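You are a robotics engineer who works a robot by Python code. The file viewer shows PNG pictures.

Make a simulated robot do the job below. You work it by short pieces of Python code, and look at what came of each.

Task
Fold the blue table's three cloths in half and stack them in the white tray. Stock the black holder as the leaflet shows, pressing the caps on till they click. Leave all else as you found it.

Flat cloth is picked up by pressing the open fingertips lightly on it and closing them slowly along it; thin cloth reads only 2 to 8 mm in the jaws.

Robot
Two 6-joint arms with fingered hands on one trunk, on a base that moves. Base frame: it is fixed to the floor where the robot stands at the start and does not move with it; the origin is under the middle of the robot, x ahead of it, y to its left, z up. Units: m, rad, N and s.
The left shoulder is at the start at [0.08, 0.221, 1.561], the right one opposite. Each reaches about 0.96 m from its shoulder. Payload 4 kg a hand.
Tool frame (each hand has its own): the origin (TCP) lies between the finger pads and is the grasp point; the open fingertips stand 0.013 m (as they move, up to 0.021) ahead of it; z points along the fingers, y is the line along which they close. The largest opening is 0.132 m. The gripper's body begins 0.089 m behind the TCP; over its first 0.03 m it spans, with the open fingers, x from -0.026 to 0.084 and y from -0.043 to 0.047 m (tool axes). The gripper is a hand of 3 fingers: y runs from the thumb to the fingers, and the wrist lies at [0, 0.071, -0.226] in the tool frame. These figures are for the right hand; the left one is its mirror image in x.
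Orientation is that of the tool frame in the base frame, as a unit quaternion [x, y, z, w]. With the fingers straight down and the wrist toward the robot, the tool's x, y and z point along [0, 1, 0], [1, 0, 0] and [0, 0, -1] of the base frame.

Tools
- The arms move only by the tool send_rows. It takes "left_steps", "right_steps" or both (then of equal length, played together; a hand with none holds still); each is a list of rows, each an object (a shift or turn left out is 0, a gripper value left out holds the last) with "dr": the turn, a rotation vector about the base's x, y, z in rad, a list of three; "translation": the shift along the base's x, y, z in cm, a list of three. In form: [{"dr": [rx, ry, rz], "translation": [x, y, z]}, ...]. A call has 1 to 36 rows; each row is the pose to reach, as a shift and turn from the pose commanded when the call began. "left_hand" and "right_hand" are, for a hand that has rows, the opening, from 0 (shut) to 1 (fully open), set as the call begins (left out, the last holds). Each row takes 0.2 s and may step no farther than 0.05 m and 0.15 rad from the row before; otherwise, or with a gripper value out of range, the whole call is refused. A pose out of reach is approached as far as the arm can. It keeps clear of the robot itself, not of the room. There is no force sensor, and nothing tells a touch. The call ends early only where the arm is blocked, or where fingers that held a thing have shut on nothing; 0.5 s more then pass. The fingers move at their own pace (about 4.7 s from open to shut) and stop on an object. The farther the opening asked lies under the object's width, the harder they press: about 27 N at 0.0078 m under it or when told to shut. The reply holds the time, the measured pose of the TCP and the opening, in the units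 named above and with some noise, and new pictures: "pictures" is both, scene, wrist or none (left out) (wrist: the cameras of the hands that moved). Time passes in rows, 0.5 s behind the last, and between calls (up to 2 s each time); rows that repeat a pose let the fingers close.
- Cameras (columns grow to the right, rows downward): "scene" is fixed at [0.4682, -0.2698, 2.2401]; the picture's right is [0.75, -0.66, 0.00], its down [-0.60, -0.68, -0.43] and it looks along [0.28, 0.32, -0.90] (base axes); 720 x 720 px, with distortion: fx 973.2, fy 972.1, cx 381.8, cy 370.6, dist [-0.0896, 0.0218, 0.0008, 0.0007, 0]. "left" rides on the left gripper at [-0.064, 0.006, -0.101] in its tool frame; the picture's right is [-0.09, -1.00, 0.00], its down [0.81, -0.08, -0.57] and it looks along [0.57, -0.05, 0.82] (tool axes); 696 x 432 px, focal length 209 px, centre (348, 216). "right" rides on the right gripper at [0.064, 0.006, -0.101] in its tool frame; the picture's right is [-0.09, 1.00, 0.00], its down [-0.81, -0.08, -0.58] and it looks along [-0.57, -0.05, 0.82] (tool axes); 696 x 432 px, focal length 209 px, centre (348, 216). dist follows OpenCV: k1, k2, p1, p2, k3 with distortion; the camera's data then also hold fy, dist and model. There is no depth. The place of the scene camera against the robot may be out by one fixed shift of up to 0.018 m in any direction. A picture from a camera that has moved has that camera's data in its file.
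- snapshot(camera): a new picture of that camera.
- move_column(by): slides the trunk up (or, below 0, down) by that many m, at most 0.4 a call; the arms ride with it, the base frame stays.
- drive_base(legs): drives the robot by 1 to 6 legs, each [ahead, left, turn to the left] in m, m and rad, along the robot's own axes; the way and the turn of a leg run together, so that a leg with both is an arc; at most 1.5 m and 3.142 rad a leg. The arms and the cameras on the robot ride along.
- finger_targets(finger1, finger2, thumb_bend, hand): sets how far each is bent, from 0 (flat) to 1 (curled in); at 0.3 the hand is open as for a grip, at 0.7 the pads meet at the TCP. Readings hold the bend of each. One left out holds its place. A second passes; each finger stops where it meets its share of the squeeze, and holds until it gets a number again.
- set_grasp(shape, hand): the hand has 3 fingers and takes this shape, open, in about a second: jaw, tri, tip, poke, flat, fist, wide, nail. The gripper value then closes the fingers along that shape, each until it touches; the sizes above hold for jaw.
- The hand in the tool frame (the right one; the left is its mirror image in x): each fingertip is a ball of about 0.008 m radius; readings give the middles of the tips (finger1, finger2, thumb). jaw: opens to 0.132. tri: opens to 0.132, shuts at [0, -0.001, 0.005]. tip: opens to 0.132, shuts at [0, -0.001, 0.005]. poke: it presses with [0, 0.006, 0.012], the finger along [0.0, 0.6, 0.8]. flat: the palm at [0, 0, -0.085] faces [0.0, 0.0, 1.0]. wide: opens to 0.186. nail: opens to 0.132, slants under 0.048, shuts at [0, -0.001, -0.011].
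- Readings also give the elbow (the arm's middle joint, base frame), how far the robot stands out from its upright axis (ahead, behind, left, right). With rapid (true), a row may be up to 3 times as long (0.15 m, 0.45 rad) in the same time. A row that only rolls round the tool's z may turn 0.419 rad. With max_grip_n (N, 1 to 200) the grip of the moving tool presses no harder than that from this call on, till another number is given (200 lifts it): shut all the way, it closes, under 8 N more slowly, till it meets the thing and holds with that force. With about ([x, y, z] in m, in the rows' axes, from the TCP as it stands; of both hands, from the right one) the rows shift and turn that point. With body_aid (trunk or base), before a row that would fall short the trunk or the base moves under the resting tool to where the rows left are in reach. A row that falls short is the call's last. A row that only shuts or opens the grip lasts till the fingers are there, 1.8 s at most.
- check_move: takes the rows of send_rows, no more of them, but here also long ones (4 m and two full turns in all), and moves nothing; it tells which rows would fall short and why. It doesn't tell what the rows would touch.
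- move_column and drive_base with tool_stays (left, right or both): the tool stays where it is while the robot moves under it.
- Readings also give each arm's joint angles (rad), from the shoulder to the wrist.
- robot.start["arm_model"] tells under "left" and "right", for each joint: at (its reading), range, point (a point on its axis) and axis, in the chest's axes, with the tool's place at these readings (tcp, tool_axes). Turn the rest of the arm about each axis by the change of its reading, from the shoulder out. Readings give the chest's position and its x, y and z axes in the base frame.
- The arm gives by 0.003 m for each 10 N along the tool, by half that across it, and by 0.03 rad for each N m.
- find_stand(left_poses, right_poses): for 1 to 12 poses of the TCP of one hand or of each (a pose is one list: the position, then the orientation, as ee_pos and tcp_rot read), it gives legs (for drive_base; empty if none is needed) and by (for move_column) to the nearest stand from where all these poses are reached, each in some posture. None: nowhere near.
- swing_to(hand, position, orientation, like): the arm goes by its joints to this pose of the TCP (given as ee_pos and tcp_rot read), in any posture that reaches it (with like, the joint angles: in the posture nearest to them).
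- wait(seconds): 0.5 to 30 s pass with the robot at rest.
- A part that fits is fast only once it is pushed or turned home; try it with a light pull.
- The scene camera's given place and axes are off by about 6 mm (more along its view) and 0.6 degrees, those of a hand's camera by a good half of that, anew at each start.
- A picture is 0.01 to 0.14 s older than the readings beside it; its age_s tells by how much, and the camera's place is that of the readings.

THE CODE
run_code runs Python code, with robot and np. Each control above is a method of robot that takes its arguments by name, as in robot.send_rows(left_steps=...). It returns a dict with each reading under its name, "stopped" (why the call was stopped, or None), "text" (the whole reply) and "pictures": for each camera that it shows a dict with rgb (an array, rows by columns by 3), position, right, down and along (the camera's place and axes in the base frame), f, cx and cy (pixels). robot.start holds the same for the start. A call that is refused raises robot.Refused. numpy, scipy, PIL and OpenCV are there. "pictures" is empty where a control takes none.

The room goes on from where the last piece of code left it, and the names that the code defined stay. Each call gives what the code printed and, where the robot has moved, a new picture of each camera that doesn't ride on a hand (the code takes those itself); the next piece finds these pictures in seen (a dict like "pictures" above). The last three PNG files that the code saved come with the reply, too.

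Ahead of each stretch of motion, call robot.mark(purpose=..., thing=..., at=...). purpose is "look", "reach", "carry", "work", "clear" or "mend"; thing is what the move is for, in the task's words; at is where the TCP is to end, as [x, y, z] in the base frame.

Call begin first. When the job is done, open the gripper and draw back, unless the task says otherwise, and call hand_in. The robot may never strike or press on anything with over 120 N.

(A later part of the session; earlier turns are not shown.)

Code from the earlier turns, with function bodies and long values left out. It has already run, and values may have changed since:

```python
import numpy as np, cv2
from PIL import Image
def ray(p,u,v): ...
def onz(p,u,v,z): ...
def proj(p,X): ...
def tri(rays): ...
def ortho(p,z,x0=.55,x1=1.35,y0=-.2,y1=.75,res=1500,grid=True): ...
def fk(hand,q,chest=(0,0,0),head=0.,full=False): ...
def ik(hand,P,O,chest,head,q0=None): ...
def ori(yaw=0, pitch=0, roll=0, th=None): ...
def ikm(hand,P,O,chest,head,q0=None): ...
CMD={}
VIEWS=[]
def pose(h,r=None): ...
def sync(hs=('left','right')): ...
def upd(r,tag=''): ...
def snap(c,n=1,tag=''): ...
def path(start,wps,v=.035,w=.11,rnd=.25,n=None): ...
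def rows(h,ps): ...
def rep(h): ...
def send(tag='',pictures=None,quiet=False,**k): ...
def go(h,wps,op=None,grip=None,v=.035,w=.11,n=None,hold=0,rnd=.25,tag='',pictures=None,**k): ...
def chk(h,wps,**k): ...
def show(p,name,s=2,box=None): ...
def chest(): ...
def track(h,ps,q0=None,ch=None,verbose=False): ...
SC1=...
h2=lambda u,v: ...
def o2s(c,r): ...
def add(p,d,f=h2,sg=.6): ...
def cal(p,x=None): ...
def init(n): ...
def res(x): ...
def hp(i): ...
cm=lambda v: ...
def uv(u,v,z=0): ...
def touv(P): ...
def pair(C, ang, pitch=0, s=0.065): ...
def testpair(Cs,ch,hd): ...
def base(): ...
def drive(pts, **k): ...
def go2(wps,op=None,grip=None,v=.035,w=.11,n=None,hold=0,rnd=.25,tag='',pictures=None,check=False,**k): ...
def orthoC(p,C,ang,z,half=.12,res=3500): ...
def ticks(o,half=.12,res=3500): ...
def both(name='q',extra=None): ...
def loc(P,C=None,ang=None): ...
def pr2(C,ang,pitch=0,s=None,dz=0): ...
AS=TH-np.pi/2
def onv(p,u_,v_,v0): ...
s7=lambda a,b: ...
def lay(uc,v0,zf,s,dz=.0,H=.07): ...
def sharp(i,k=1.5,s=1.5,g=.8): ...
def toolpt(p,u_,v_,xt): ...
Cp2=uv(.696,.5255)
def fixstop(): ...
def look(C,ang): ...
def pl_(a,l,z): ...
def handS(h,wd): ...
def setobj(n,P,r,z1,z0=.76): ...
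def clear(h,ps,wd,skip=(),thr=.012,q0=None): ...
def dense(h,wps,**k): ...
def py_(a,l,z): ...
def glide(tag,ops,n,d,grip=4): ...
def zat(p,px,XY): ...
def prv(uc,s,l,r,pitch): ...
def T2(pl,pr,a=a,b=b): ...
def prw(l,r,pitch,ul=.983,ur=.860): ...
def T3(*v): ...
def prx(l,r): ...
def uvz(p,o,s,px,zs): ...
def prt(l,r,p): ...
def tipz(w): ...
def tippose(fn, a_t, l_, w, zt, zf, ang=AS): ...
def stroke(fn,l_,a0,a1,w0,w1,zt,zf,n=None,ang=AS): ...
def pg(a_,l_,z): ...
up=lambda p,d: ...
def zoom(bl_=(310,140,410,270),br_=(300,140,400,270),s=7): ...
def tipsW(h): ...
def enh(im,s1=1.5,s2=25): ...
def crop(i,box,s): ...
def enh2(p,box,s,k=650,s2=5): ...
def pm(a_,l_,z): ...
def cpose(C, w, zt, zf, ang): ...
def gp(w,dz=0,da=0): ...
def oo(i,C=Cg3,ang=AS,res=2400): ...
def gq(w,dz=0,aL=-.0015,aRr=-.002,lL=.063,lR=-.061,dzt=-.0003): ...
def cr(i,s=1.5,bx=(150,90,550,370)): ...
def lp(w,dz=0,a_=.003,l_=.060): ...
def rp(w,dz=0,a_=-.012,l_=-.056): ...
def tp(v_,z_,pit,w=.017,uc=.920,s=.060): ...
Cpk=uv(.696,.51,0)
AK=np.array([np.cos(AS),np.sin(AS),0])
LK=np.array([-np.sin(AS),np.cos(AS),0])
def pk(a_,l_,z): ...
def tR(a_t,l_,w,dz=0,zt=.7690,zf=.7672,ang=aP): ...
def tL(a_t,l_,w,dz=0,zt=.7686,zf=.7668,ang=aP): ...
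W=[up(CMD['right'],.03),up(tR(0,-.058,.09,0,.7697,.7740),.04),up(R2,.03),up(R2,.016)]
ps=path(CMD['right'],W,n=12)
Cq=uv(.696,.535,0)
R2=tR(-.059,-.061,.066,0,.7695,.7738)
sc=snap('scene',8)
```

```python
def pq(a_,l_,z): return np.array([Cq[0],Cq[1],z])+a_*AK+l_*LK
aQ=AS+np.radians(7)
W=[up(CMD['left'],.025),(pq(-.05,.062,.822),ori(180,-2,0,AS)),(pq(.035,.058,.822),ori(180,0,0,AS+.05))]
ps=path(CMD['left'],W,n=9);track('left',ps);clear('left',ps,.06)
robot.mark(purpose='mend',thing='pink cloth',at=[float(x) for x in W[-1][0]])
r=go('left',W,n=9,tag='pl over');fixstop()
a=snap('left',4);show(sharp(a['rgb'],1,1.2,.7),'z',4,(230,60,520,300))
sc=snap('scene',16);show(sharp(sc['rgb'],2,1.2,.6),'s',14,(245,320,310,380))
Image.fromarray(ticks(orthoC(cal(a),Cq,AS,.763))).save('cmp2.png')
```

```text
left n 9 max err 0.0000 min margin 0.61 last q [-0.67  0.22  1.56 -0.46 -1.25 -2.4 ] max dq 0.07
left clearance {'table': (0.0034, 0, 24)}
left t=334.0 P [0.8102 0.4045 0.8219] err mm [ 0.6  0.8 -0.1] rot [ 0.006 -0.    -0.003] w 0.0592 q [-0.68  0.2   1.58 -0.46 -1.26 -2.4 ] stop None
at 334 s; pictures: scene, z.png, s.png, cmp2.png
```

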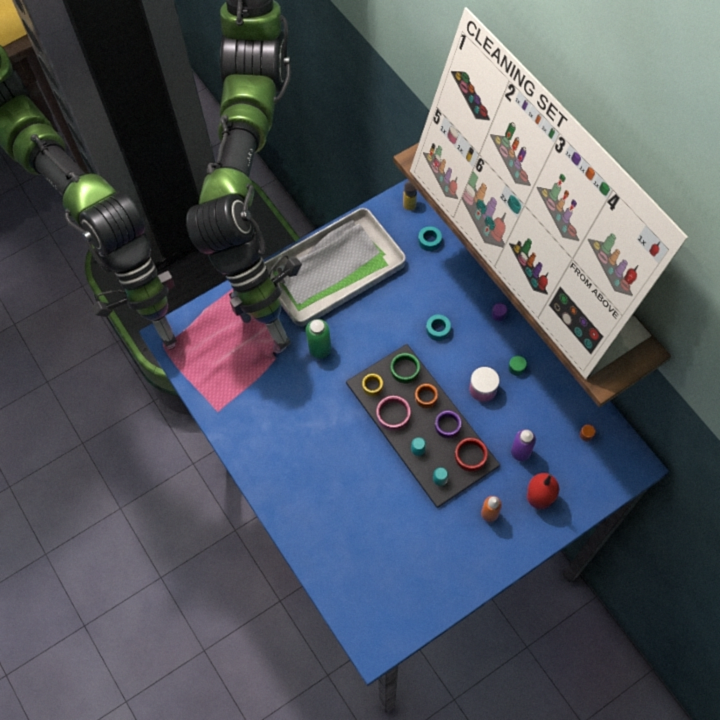

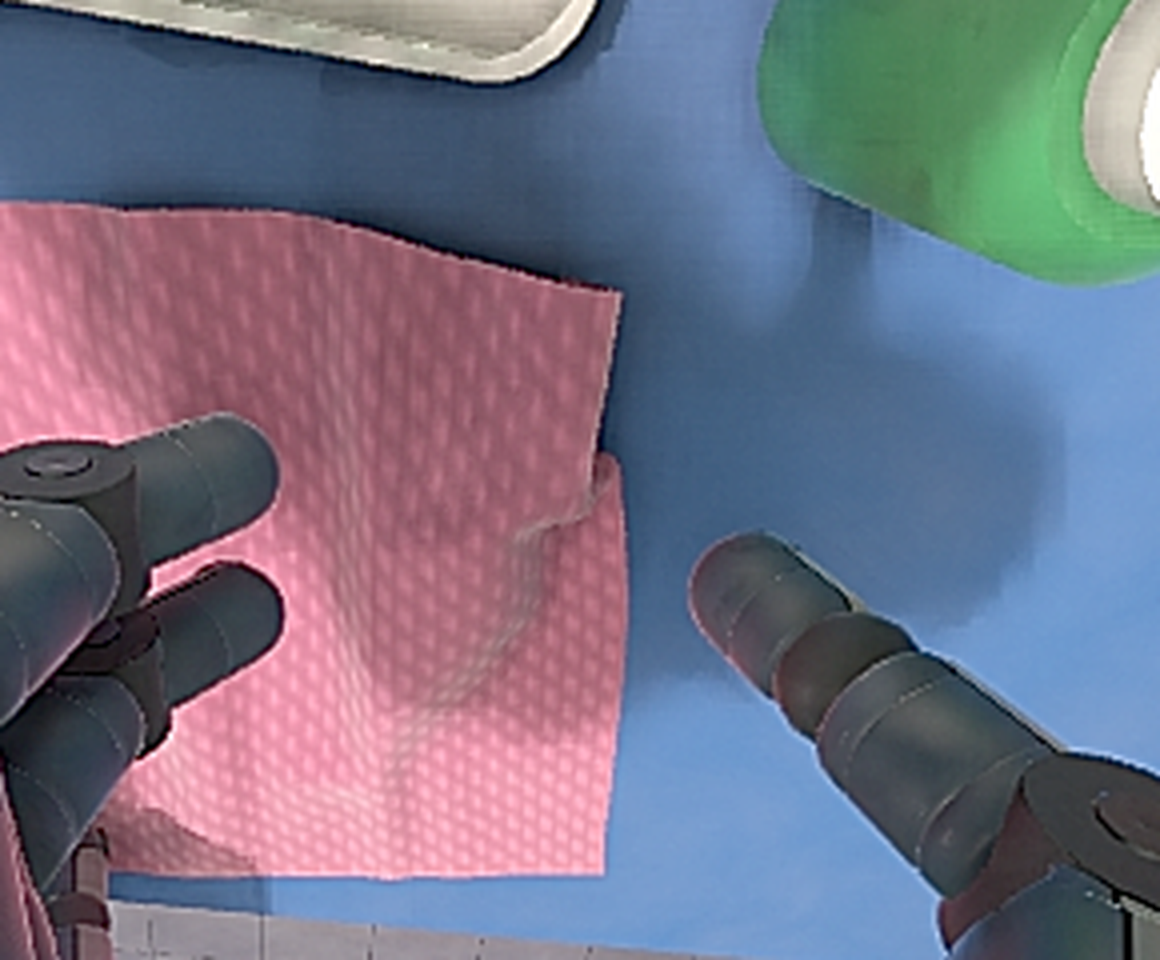

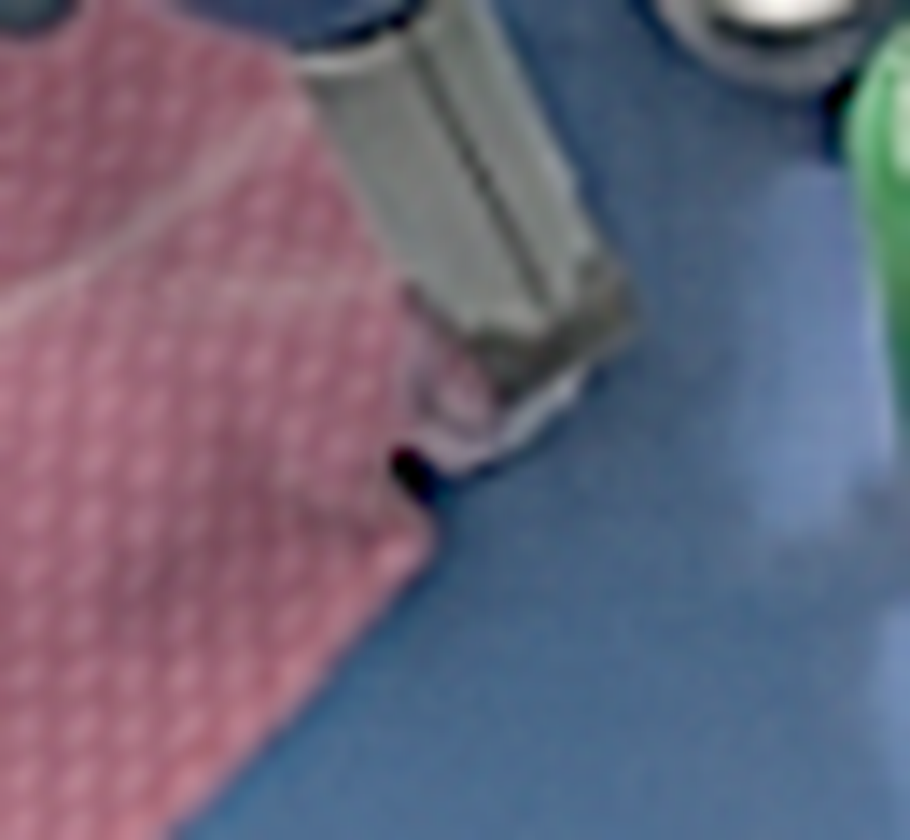

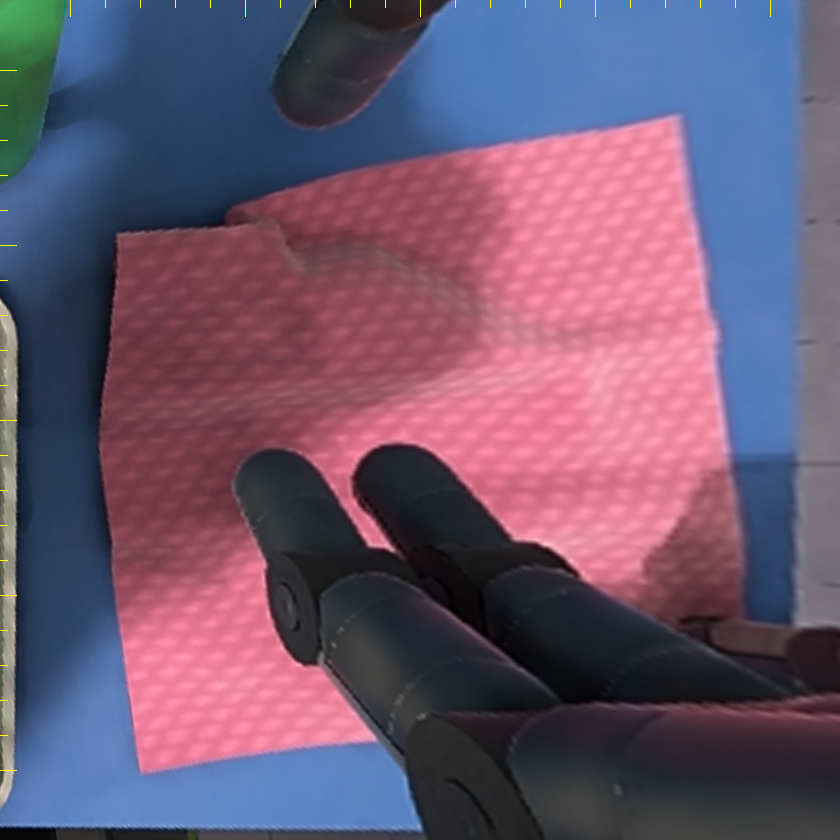

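```python
aC=AS+np.radians(8)
Cc=pq(-.011,.002,0);AC=np.array([np.cos(aC),np.sin(aC),0]);LC=np.array([-np.sin(aC),np.cos(aC),0])
def pc(a_,l_,z): return np.array([Cc[0],Cc[1],z])+a_*AC+l_*LC
for ub in(.74,.72,.70):
    ch=(uv(ub,1.0,1.373),AS)
    for h,l_ in(('left',.06),('right',-.06)):
        ps=[cpose(pc(a_,l_,0),.056,.7693+dz,.7672+dz,aC) for a_,dz in((0,.03),(0,0),(-.035,0),(-.035,.04),(-.035,.12))]
        print(ub,end=' ');track(h,ps,None,ch)
```

```text
0.74 left n 5 max err 0.0000 min margin 0.48 last q [-0.69 -0.05  2.09 -0.51 -1.52 -2.42] max dq 0.21
0.74 right n 5 max err 0.0000 min margin 0.06 last q [-0.36 -0.17  2.2  -0.15 -1.34 -2.94] max dq 0.24
0.72 left n 5 max err 0.0000 min margin 0.44 last q [-0.65 -0.08  2.12 -0.48 -1.5  -2.46] max dq 0.21
0.72 right n 5 max err 0.0000 min margin 0.12 last q [-0.42 -0.15  2.18 -0.19 -1.35 -2.89] max dq 0.24
0.7 left n 5 max err 0.0000 min margin 0.41 last q [-0.6  -0.11  2.15 -0.46 -1.48 -2.5 ] max dq 0.22
0.7 right n 5 max err 0.0000 min margin 0.17 last q [-0.48 -0.12  2.16 -0.22 -1.36 -2.83] max dq 0.24
at 334 s; pictures: none, as the robot has not moved
```

```python
def cR(w,dz=0,a_=0,l_=-.060): return cpose(pc(a_,l_,0),w,.7691+dz,.7672+dz,aC)
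def cL(w,dz=0,a_=0,l_=.060): return cpose(pc(a_,l_,0),w,.7689+dz,.7668+dz,aC)
robot.mark(purpose='reach',thing='pink cloth',at=[float(x) for x in cR(.056)[0]])
r=go('right',[up(CMD['right'],.03)],n=3,tag='pr up');fixstop()
r=drive([(uv(.735,1.0),AS)],tool_stays='both')
W=[{'left':cL(.056,.04,-.005),'right':cR(.056,.024)}]
r=go2(W,n=6,op=.056/.132,tag='p ready',check=True);fixstop()
a,b=look(Cc,aC)
```

```text
right t=335.1 P [0.6949 0.5554 0.8056] err mm [ 0.5  1.4 -0.6] rot [ 0.003  0.004 -0.001] w 0.066 q [-0.14 -0.39  2.14 -0.15 -1.13 -2.9 ] stop None
legs [[0.005, -0.079, -0.002]] -> [0.7373 0.9999] -1.6932039403672638 t 337.7 None
left t=339.3 P [0.8198 0.4624 0.8126] err mm [0.2 0.1 0.2] rot [ 0.002 -0.002 -0.001] w 0.056 q [-0.64 -0.06  1.86 -0.5  -1.28 -2.35] stop None
right t=339.3 P [0.6998 0.4558 0.7967] err mm [ 0.1  0.5 -0. ] rot [-0.001  0.004 -0.003] w 0.0556 q [-0.35 -0.14  1.9  -0.16 -1.06 -2.9 ] stop None
left [-0.0052  0.0602] 0.8126 0.056 [ 0.0368  0.0356 -0.0366]
right [-0.0006 -0.0599] 0.7967 0.0556 [ 0.0367  0.0359 -0.0372]
at 339 s; pictures: scene, q.png, cmp2.png
```

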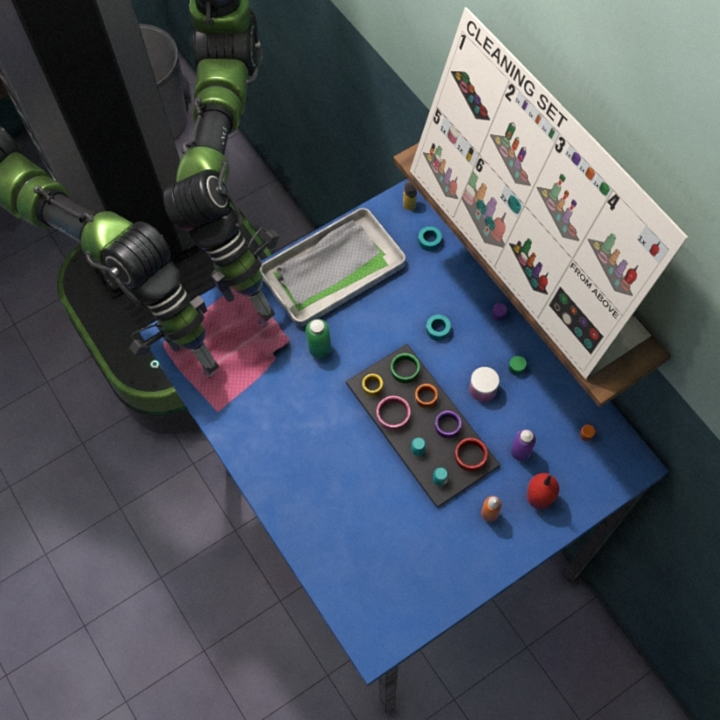

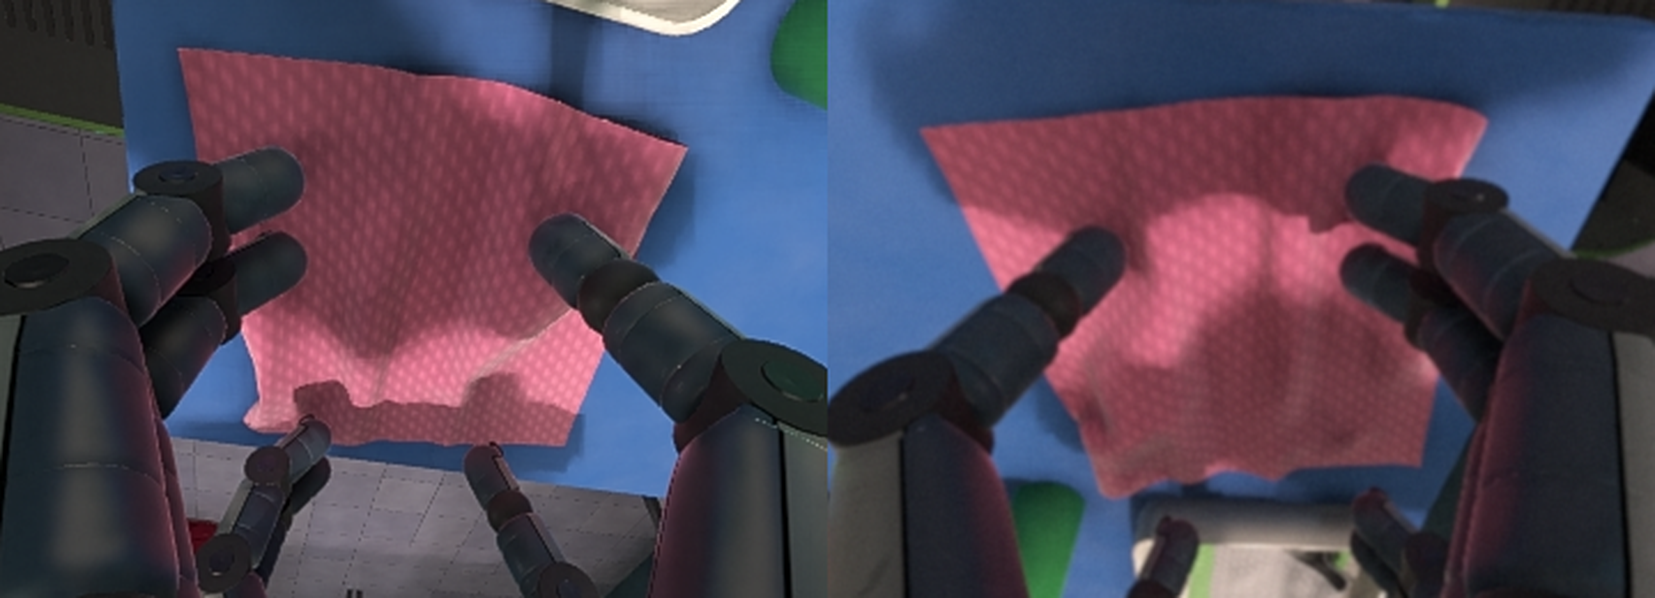

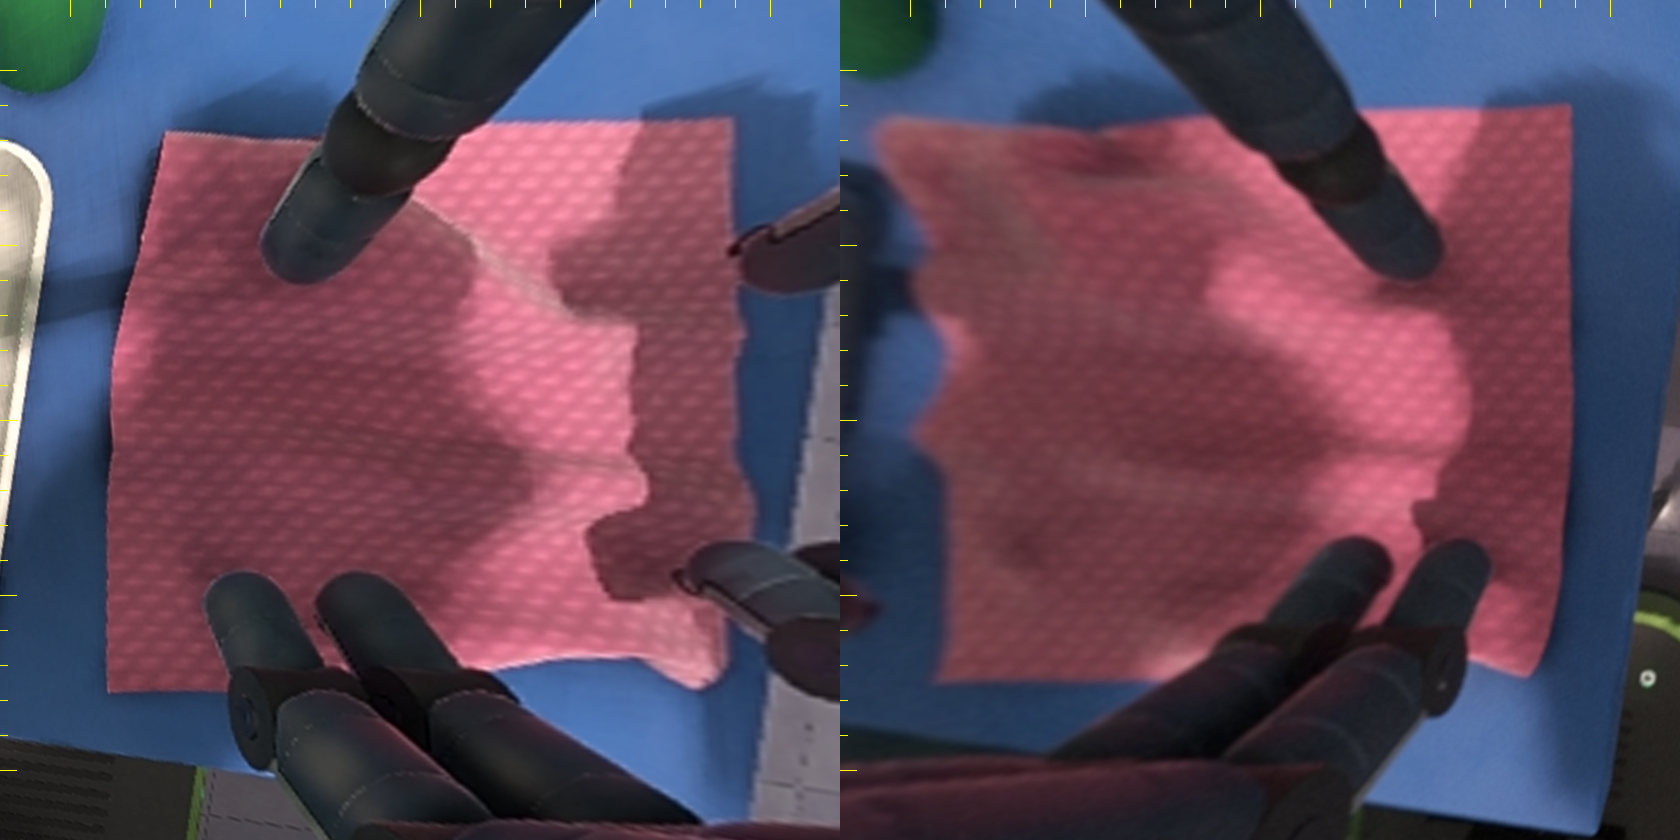

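```python
a=snap('left',8);b=snap('right',16);sc=snap('scene',16)
A=np.array(Image.fromarray(sharp(a['rgb'],1,1.2,.7)).crop((262,225,342,305)).resize((720,720),Image.BICUBIC))
B=np.array(Image.fromarray(sharp(b['rgb'],2,1.5,.7)).crop((385,125,475,215)).resize((720,720),Image.BICUBIC))
Image.fromarray(np.hstack([A,B])).save('z.png')
def enhR(im,s1=1.5,s2=14):
    g=im.astype(np.float32)[...,1];m=(im[...,0].astype(int)-im[...,2]>15).astype(np.float32)
    lo=cv2.GaussianBlur(g*m,(0,0),s2)/(cv2.GaussianBlur(m,(0,0),s2)+1e-4);hi=cv2.GaussianBlur(g,(0,0),s1)
    return (np.clip(128+(hi/(lo+1e-3)-1)*600,0,255)*m).astype(np.uint8)
A=orthoC(cal(a),Cc,aC,.763,half=.1,res=5000);B=orthoC(cal(b),Cc,aC,.763,half=.1,res=5000)
Image.fromarray(np.hstack([enhR(A)[:,:500],enhR(B)[:,500:]])).resize((1400,1400),Image.BICUBIC).save('w.png')
```

```text
at 339 s; pictures: z.png, w.png
```

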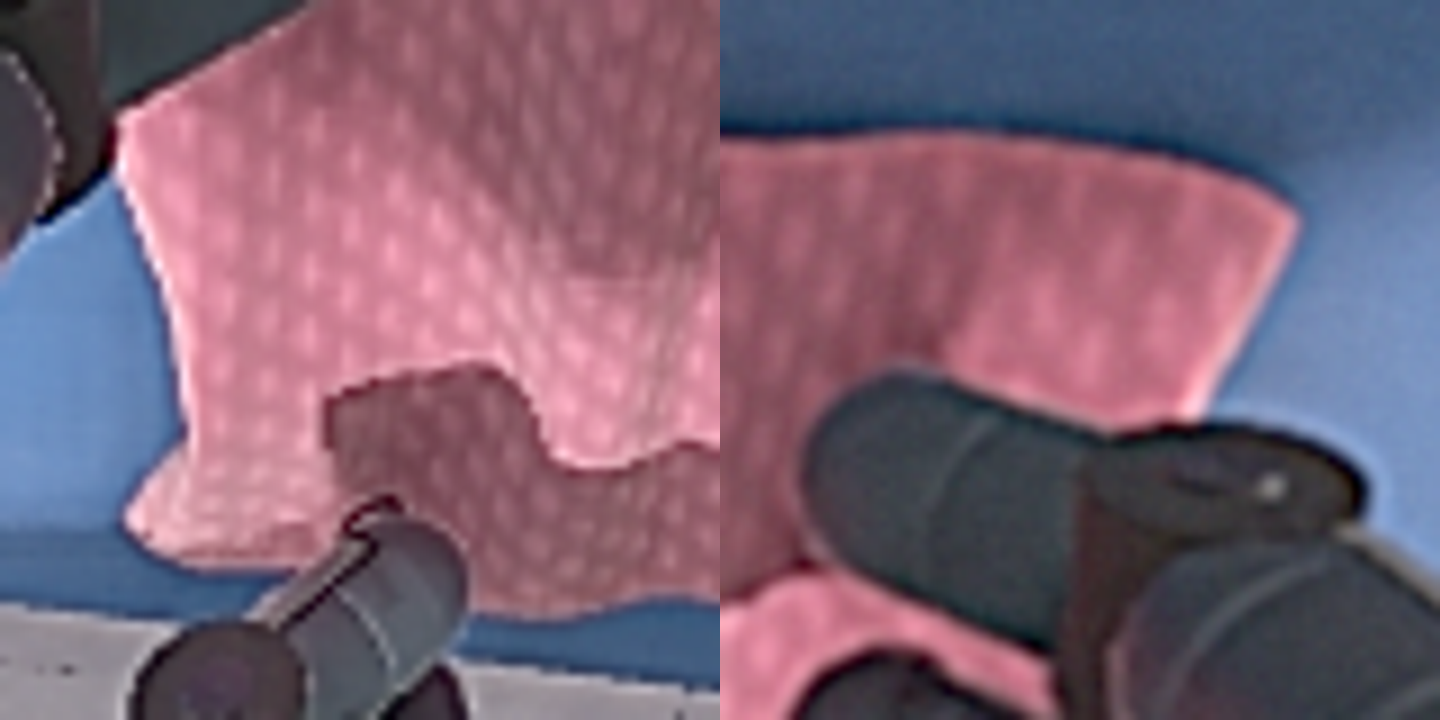

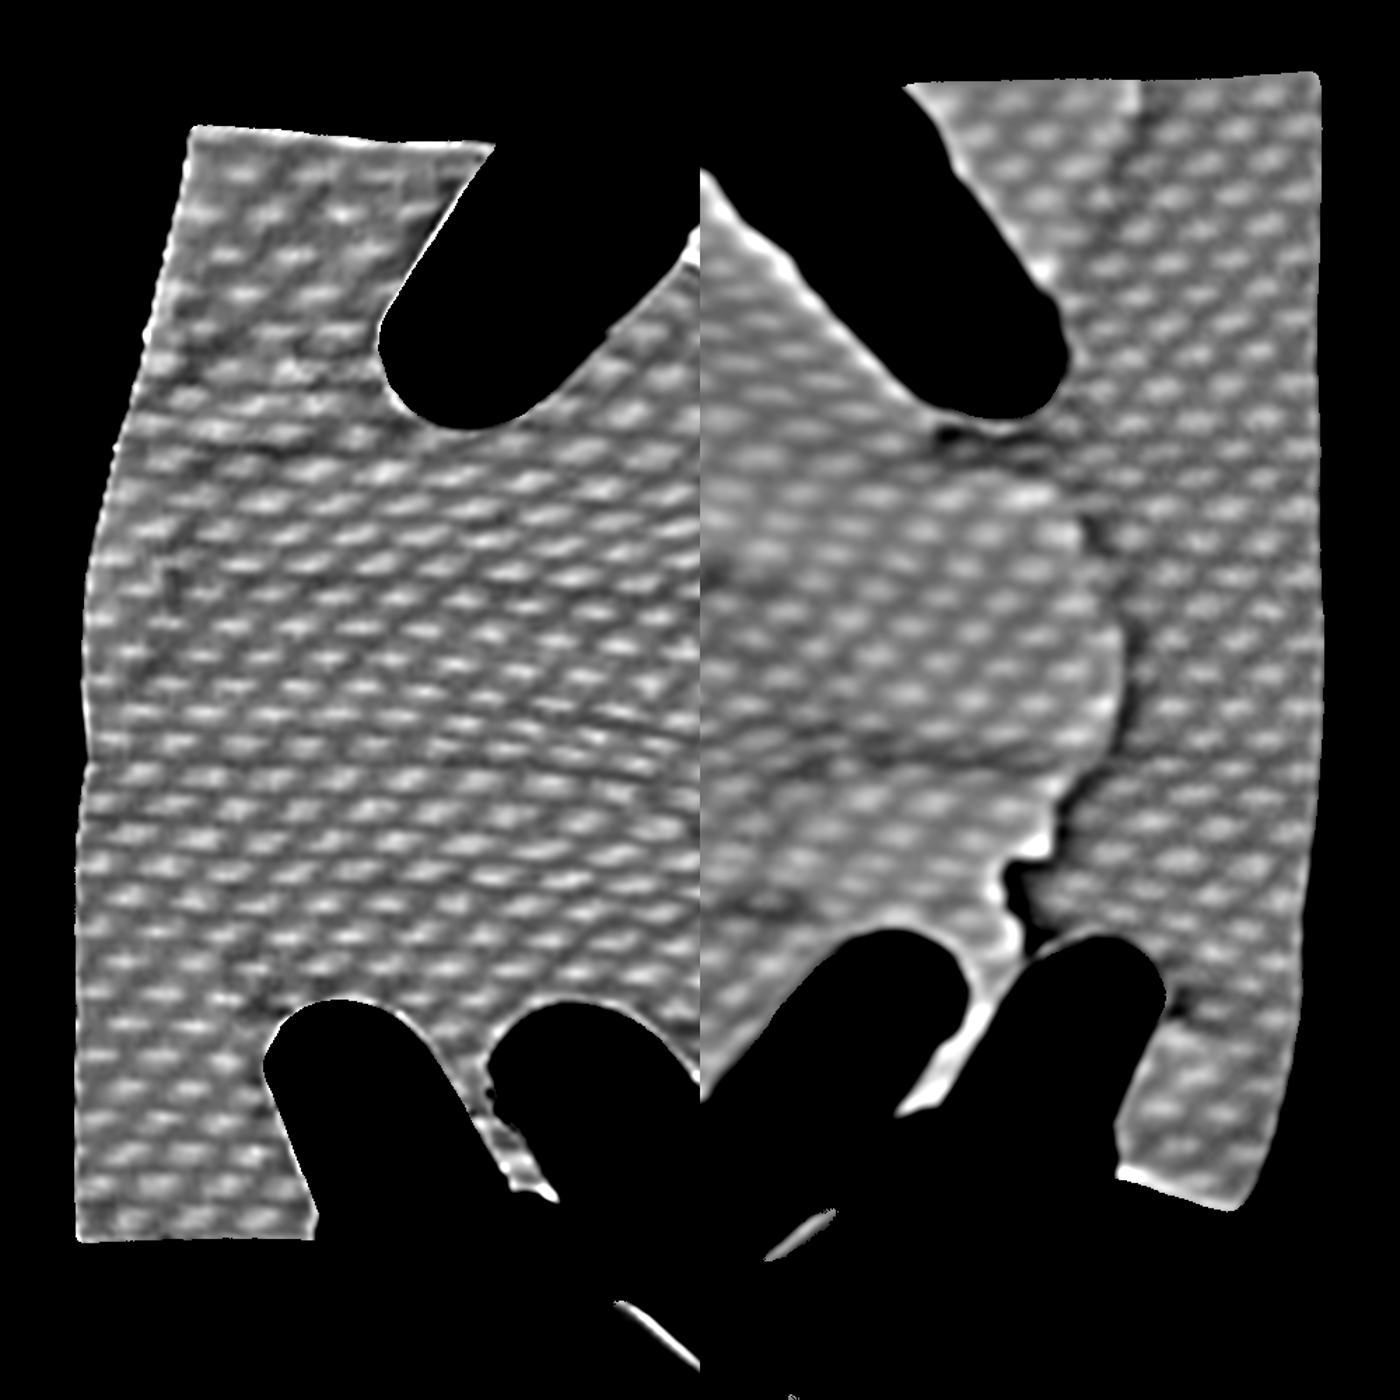

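```python
p0=VIEWS[0] if VIEWS[0]['cam']=='scene' else SC1
Image.fromarray(np.hstack([ticks(orthoC(cal(dict(p0,rgb=sharp(p0['rgb']))),Cp2,AS,.763)),ticks(orthoC(cal(dict(sc,rgb=sharp(sc['rgb']))),Cc,aC,.763))])).save('w.png')
Image.fromarray(np.hstack([ticks(orthoC(cal(VIEWS[9]),Cp2,AS,.763)),ticks(orthoC(cal(VIEWS[60]),Cp2,AS,.763))])).save('w2.png')
```

```text
at 339 s; pictures: w.png, w2.png
```

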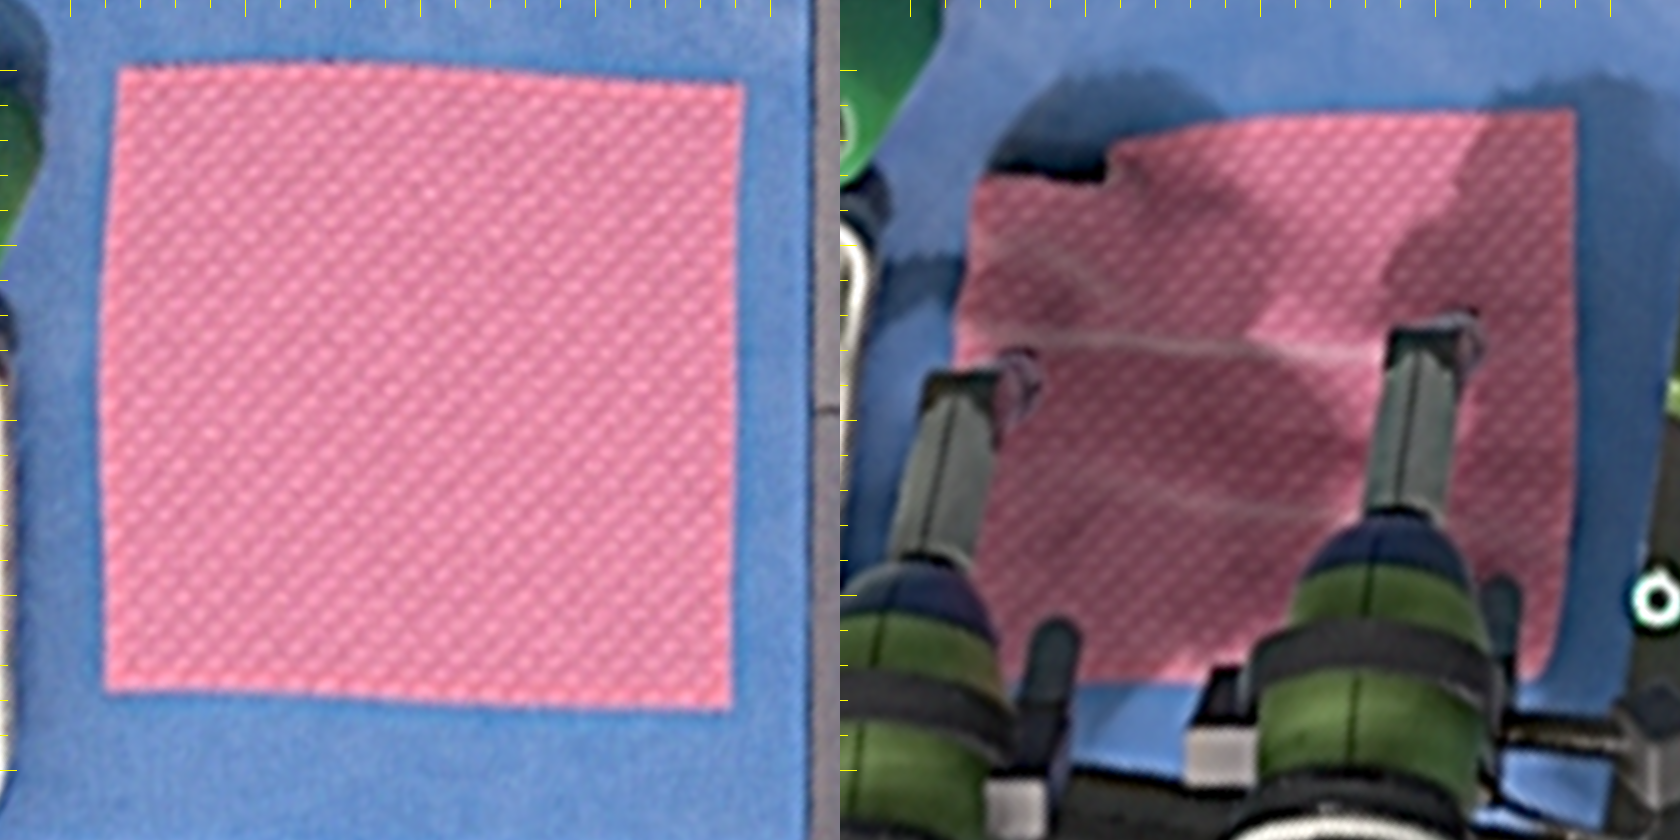

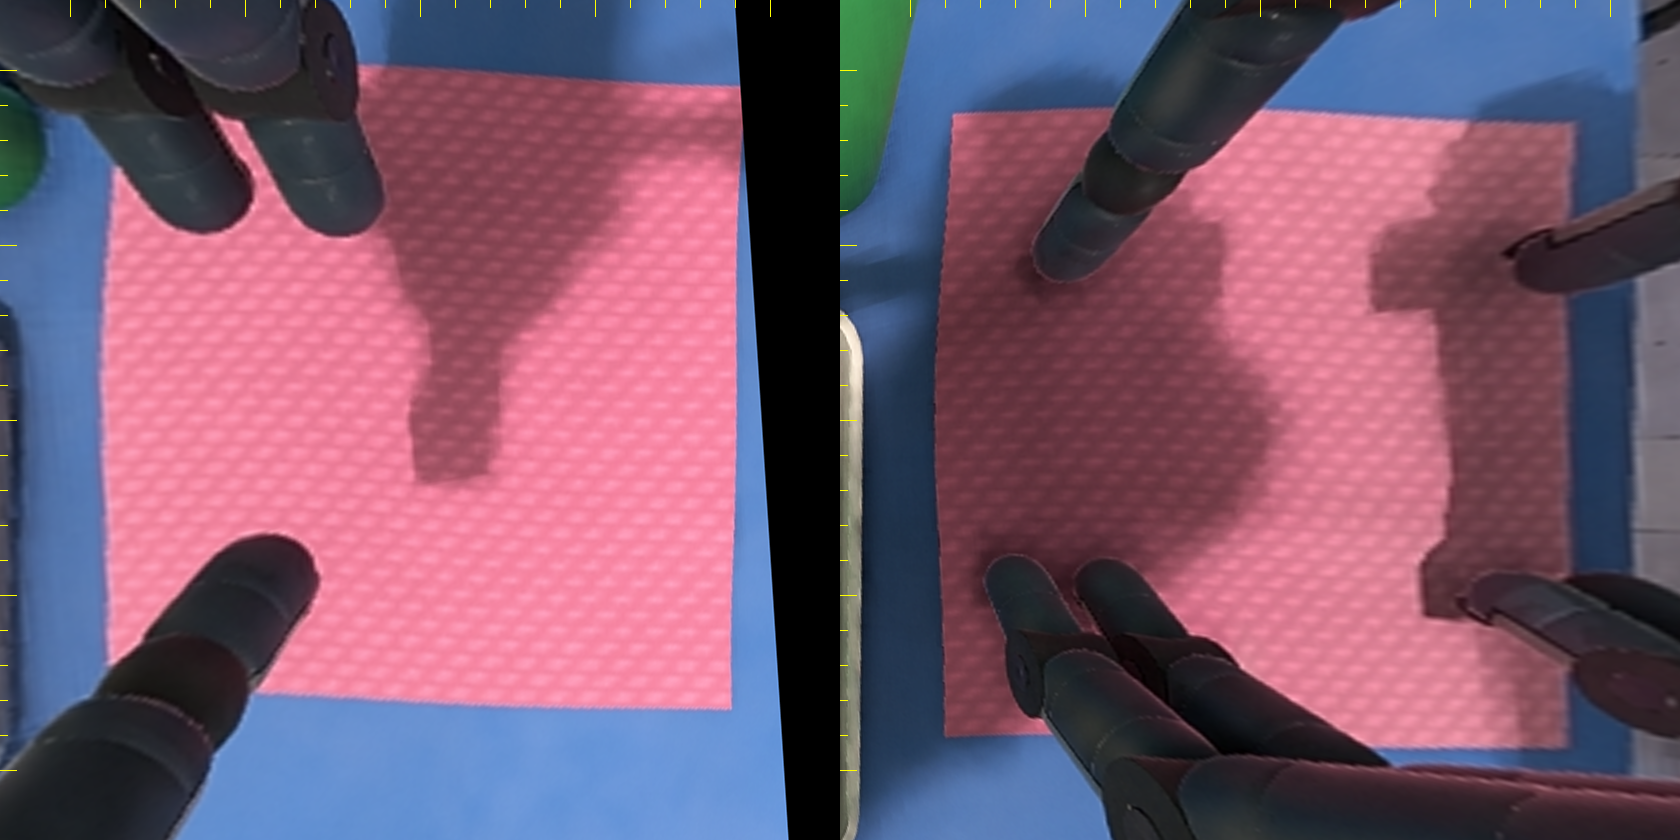

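```python
r=go('right',[cR(.056,.008),cR(.056,.0003)],n=3,tag='pr press');fixstop()
for T in tipsW('right'): print('   ',loc(T,Cc,aC),T[2].round(4))
R=[cR(.056-.028*(i+1)/5,.0003,-.014*(i+1)/5) for i in range(5)]
r=send('pr half',right=R,right_hand=.028/.132,max_grip_n=10);fixstop()
a,b=look(Cc,aC)
for T in tipsW('right'): print('   ',loc(T,Cc,aC),T[2].round(4))
```

```text
right t=340.2 P [0.7    0.4553 0.7751] err mm [ 0.3 -0.   2.1] rot [-0.003  0.002 -0.003] w 0.0556 q [-0.35 -0.14  1.83 -0.17 -0.99 -2.89] stop None
    [-0.0367 -0.0716] 0.7692
    [-0.0358 -0.0479] 0.7694
    [ 0.0372 -0.0594] 0.7729
right t=341.7 P [0.6998 0.469  0.7736] err mm [ 0.3 -0.3  1.3] rot [ 0.002  0.    -0.001] w 0.0224 q [-0.35 -0.17  1.86 -0.17 -1.   -2.89] stop None
left [-0.005   0.0603] 0.8124 0.056 [ 0.0368  0.0356 -0.0366]
right [-0.0138 -0.0597] 0.7736 0.0224 [ 0.0171  0.0189 -0.0154]
    [-0.0308 -0.0723] 0.7689
    [-0.0326 -0.0469] 0.769
    [ 0.0017 -0.0594] 0.7726
at 342 s; pictures: scene, q.png, cmp2.png
```

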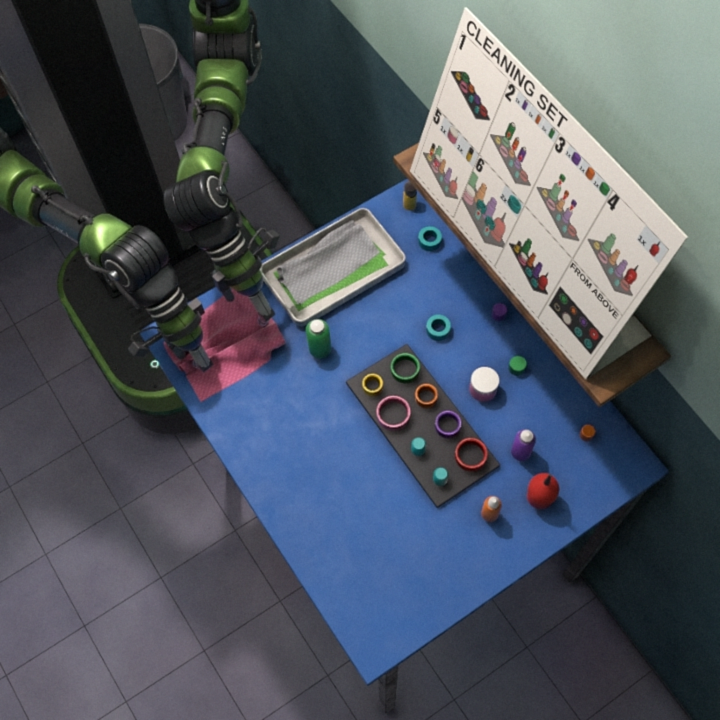

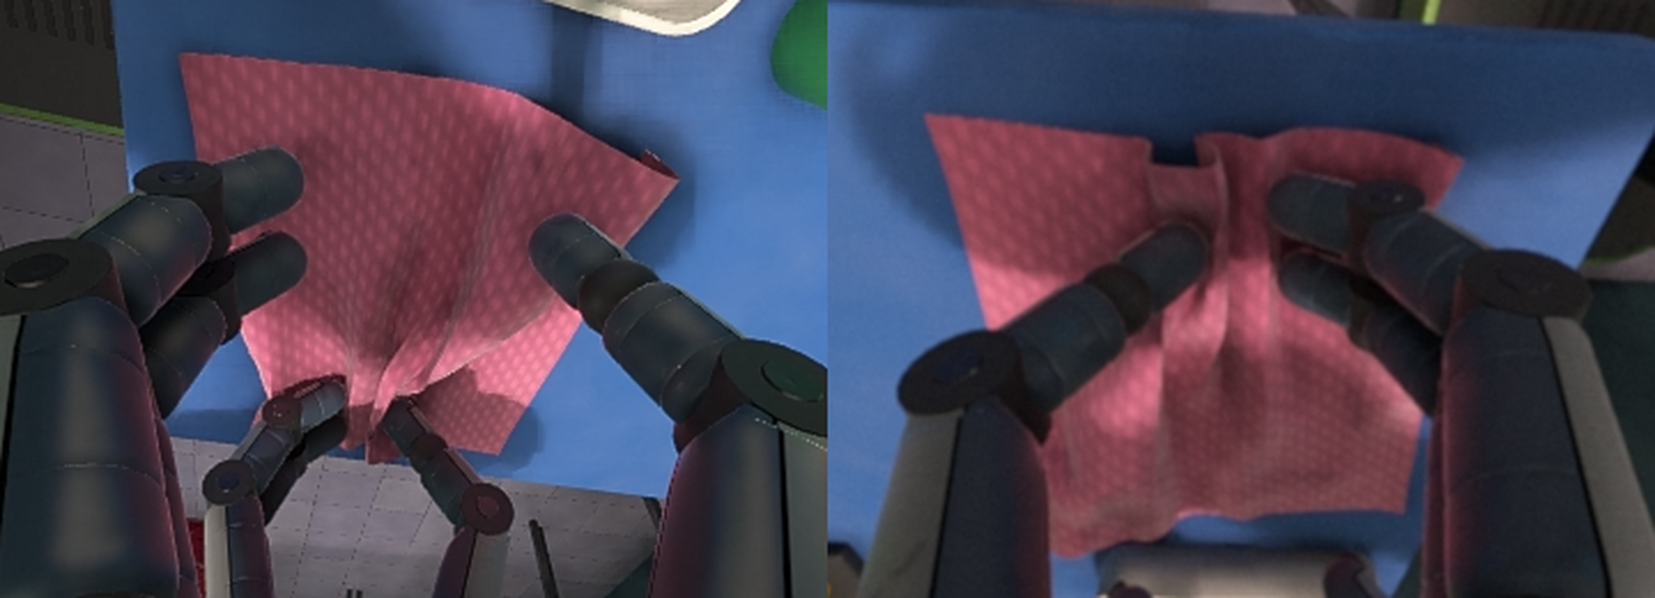

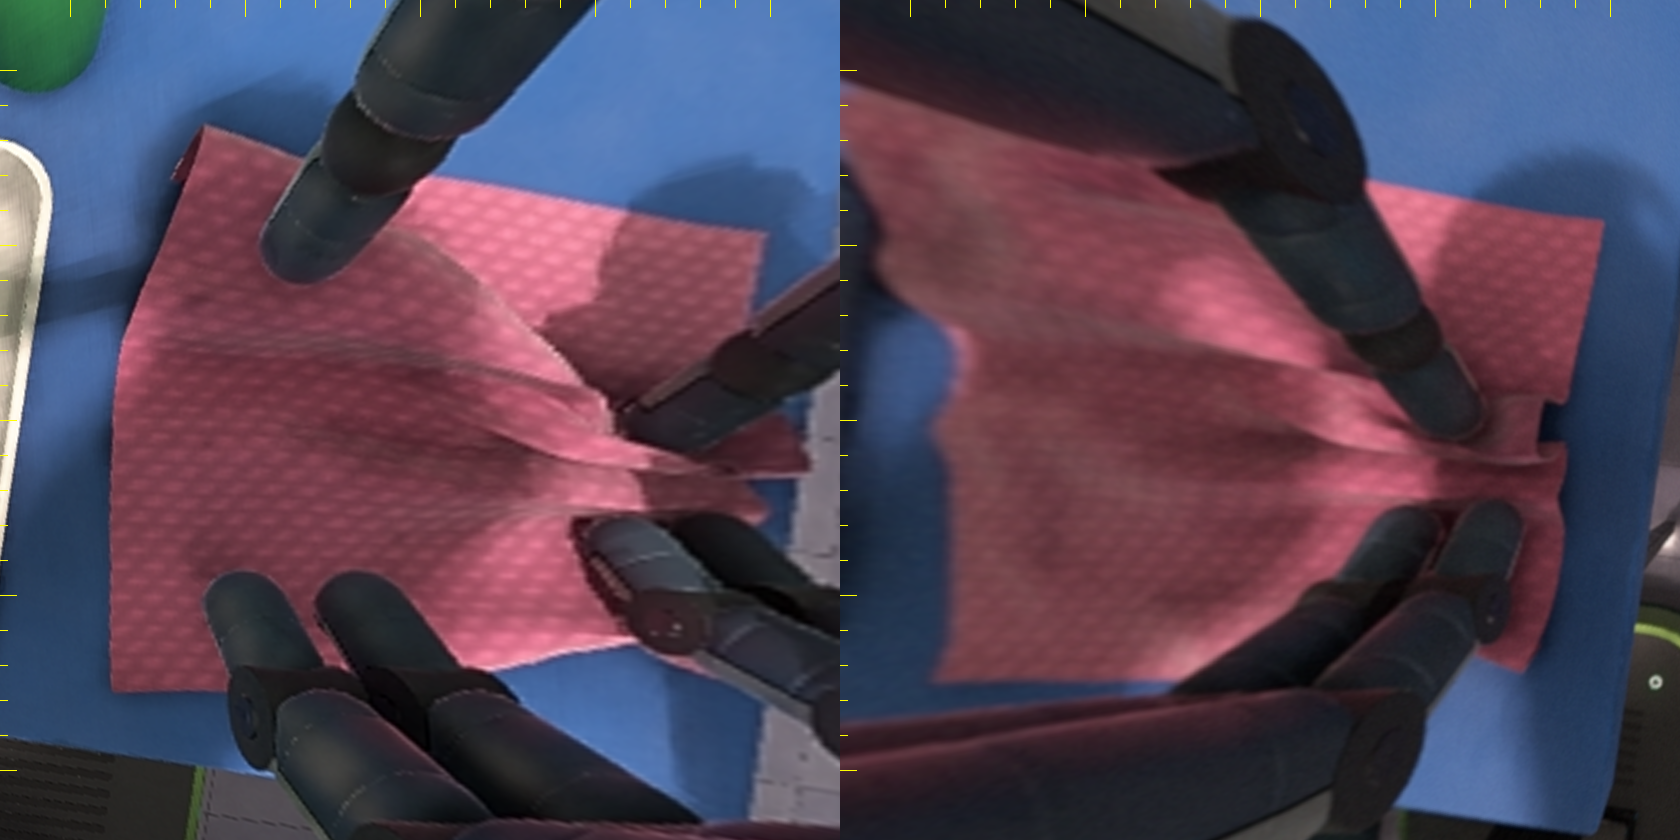

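```python
r=go('right',[cR(.028,.0003,-.014)],n=7,op=0,grip=8,tag='pr close');fixstop()
a,b=look(Cc,aC)
a,b=zoom((270,200,400,330),(280,125,410,255),6)
for T in tipsW('right'): print('   ',loc(T,Cc,aC),T[2].round(4))
```

```text
right t=343.9 P [0.6996 0.4692 0.7732] err mm [ 0.1 -0.1  0.9] rot [ 0.     0.002 -0.001] w 0.0064 q [-0.35 -0.18  1.86 -0.17 -1.   -2.88] stop None
left [-0.0051  0.0603] 0.8125 0.056 [ 0.0368  0.0356 -0.0366]
right [-0.014  -0.0599] 0.7732 0.0064 [ 0.008   0.0089 -0.0058]
    [-0.0219 -0.0718] 0.7702
    [-0.0228 -0.0479] 0.7695
    [-0.0081 -0.0595] 0.7706
at 344 s; pictures: scene, q.png, cmp2.png, z.png
```

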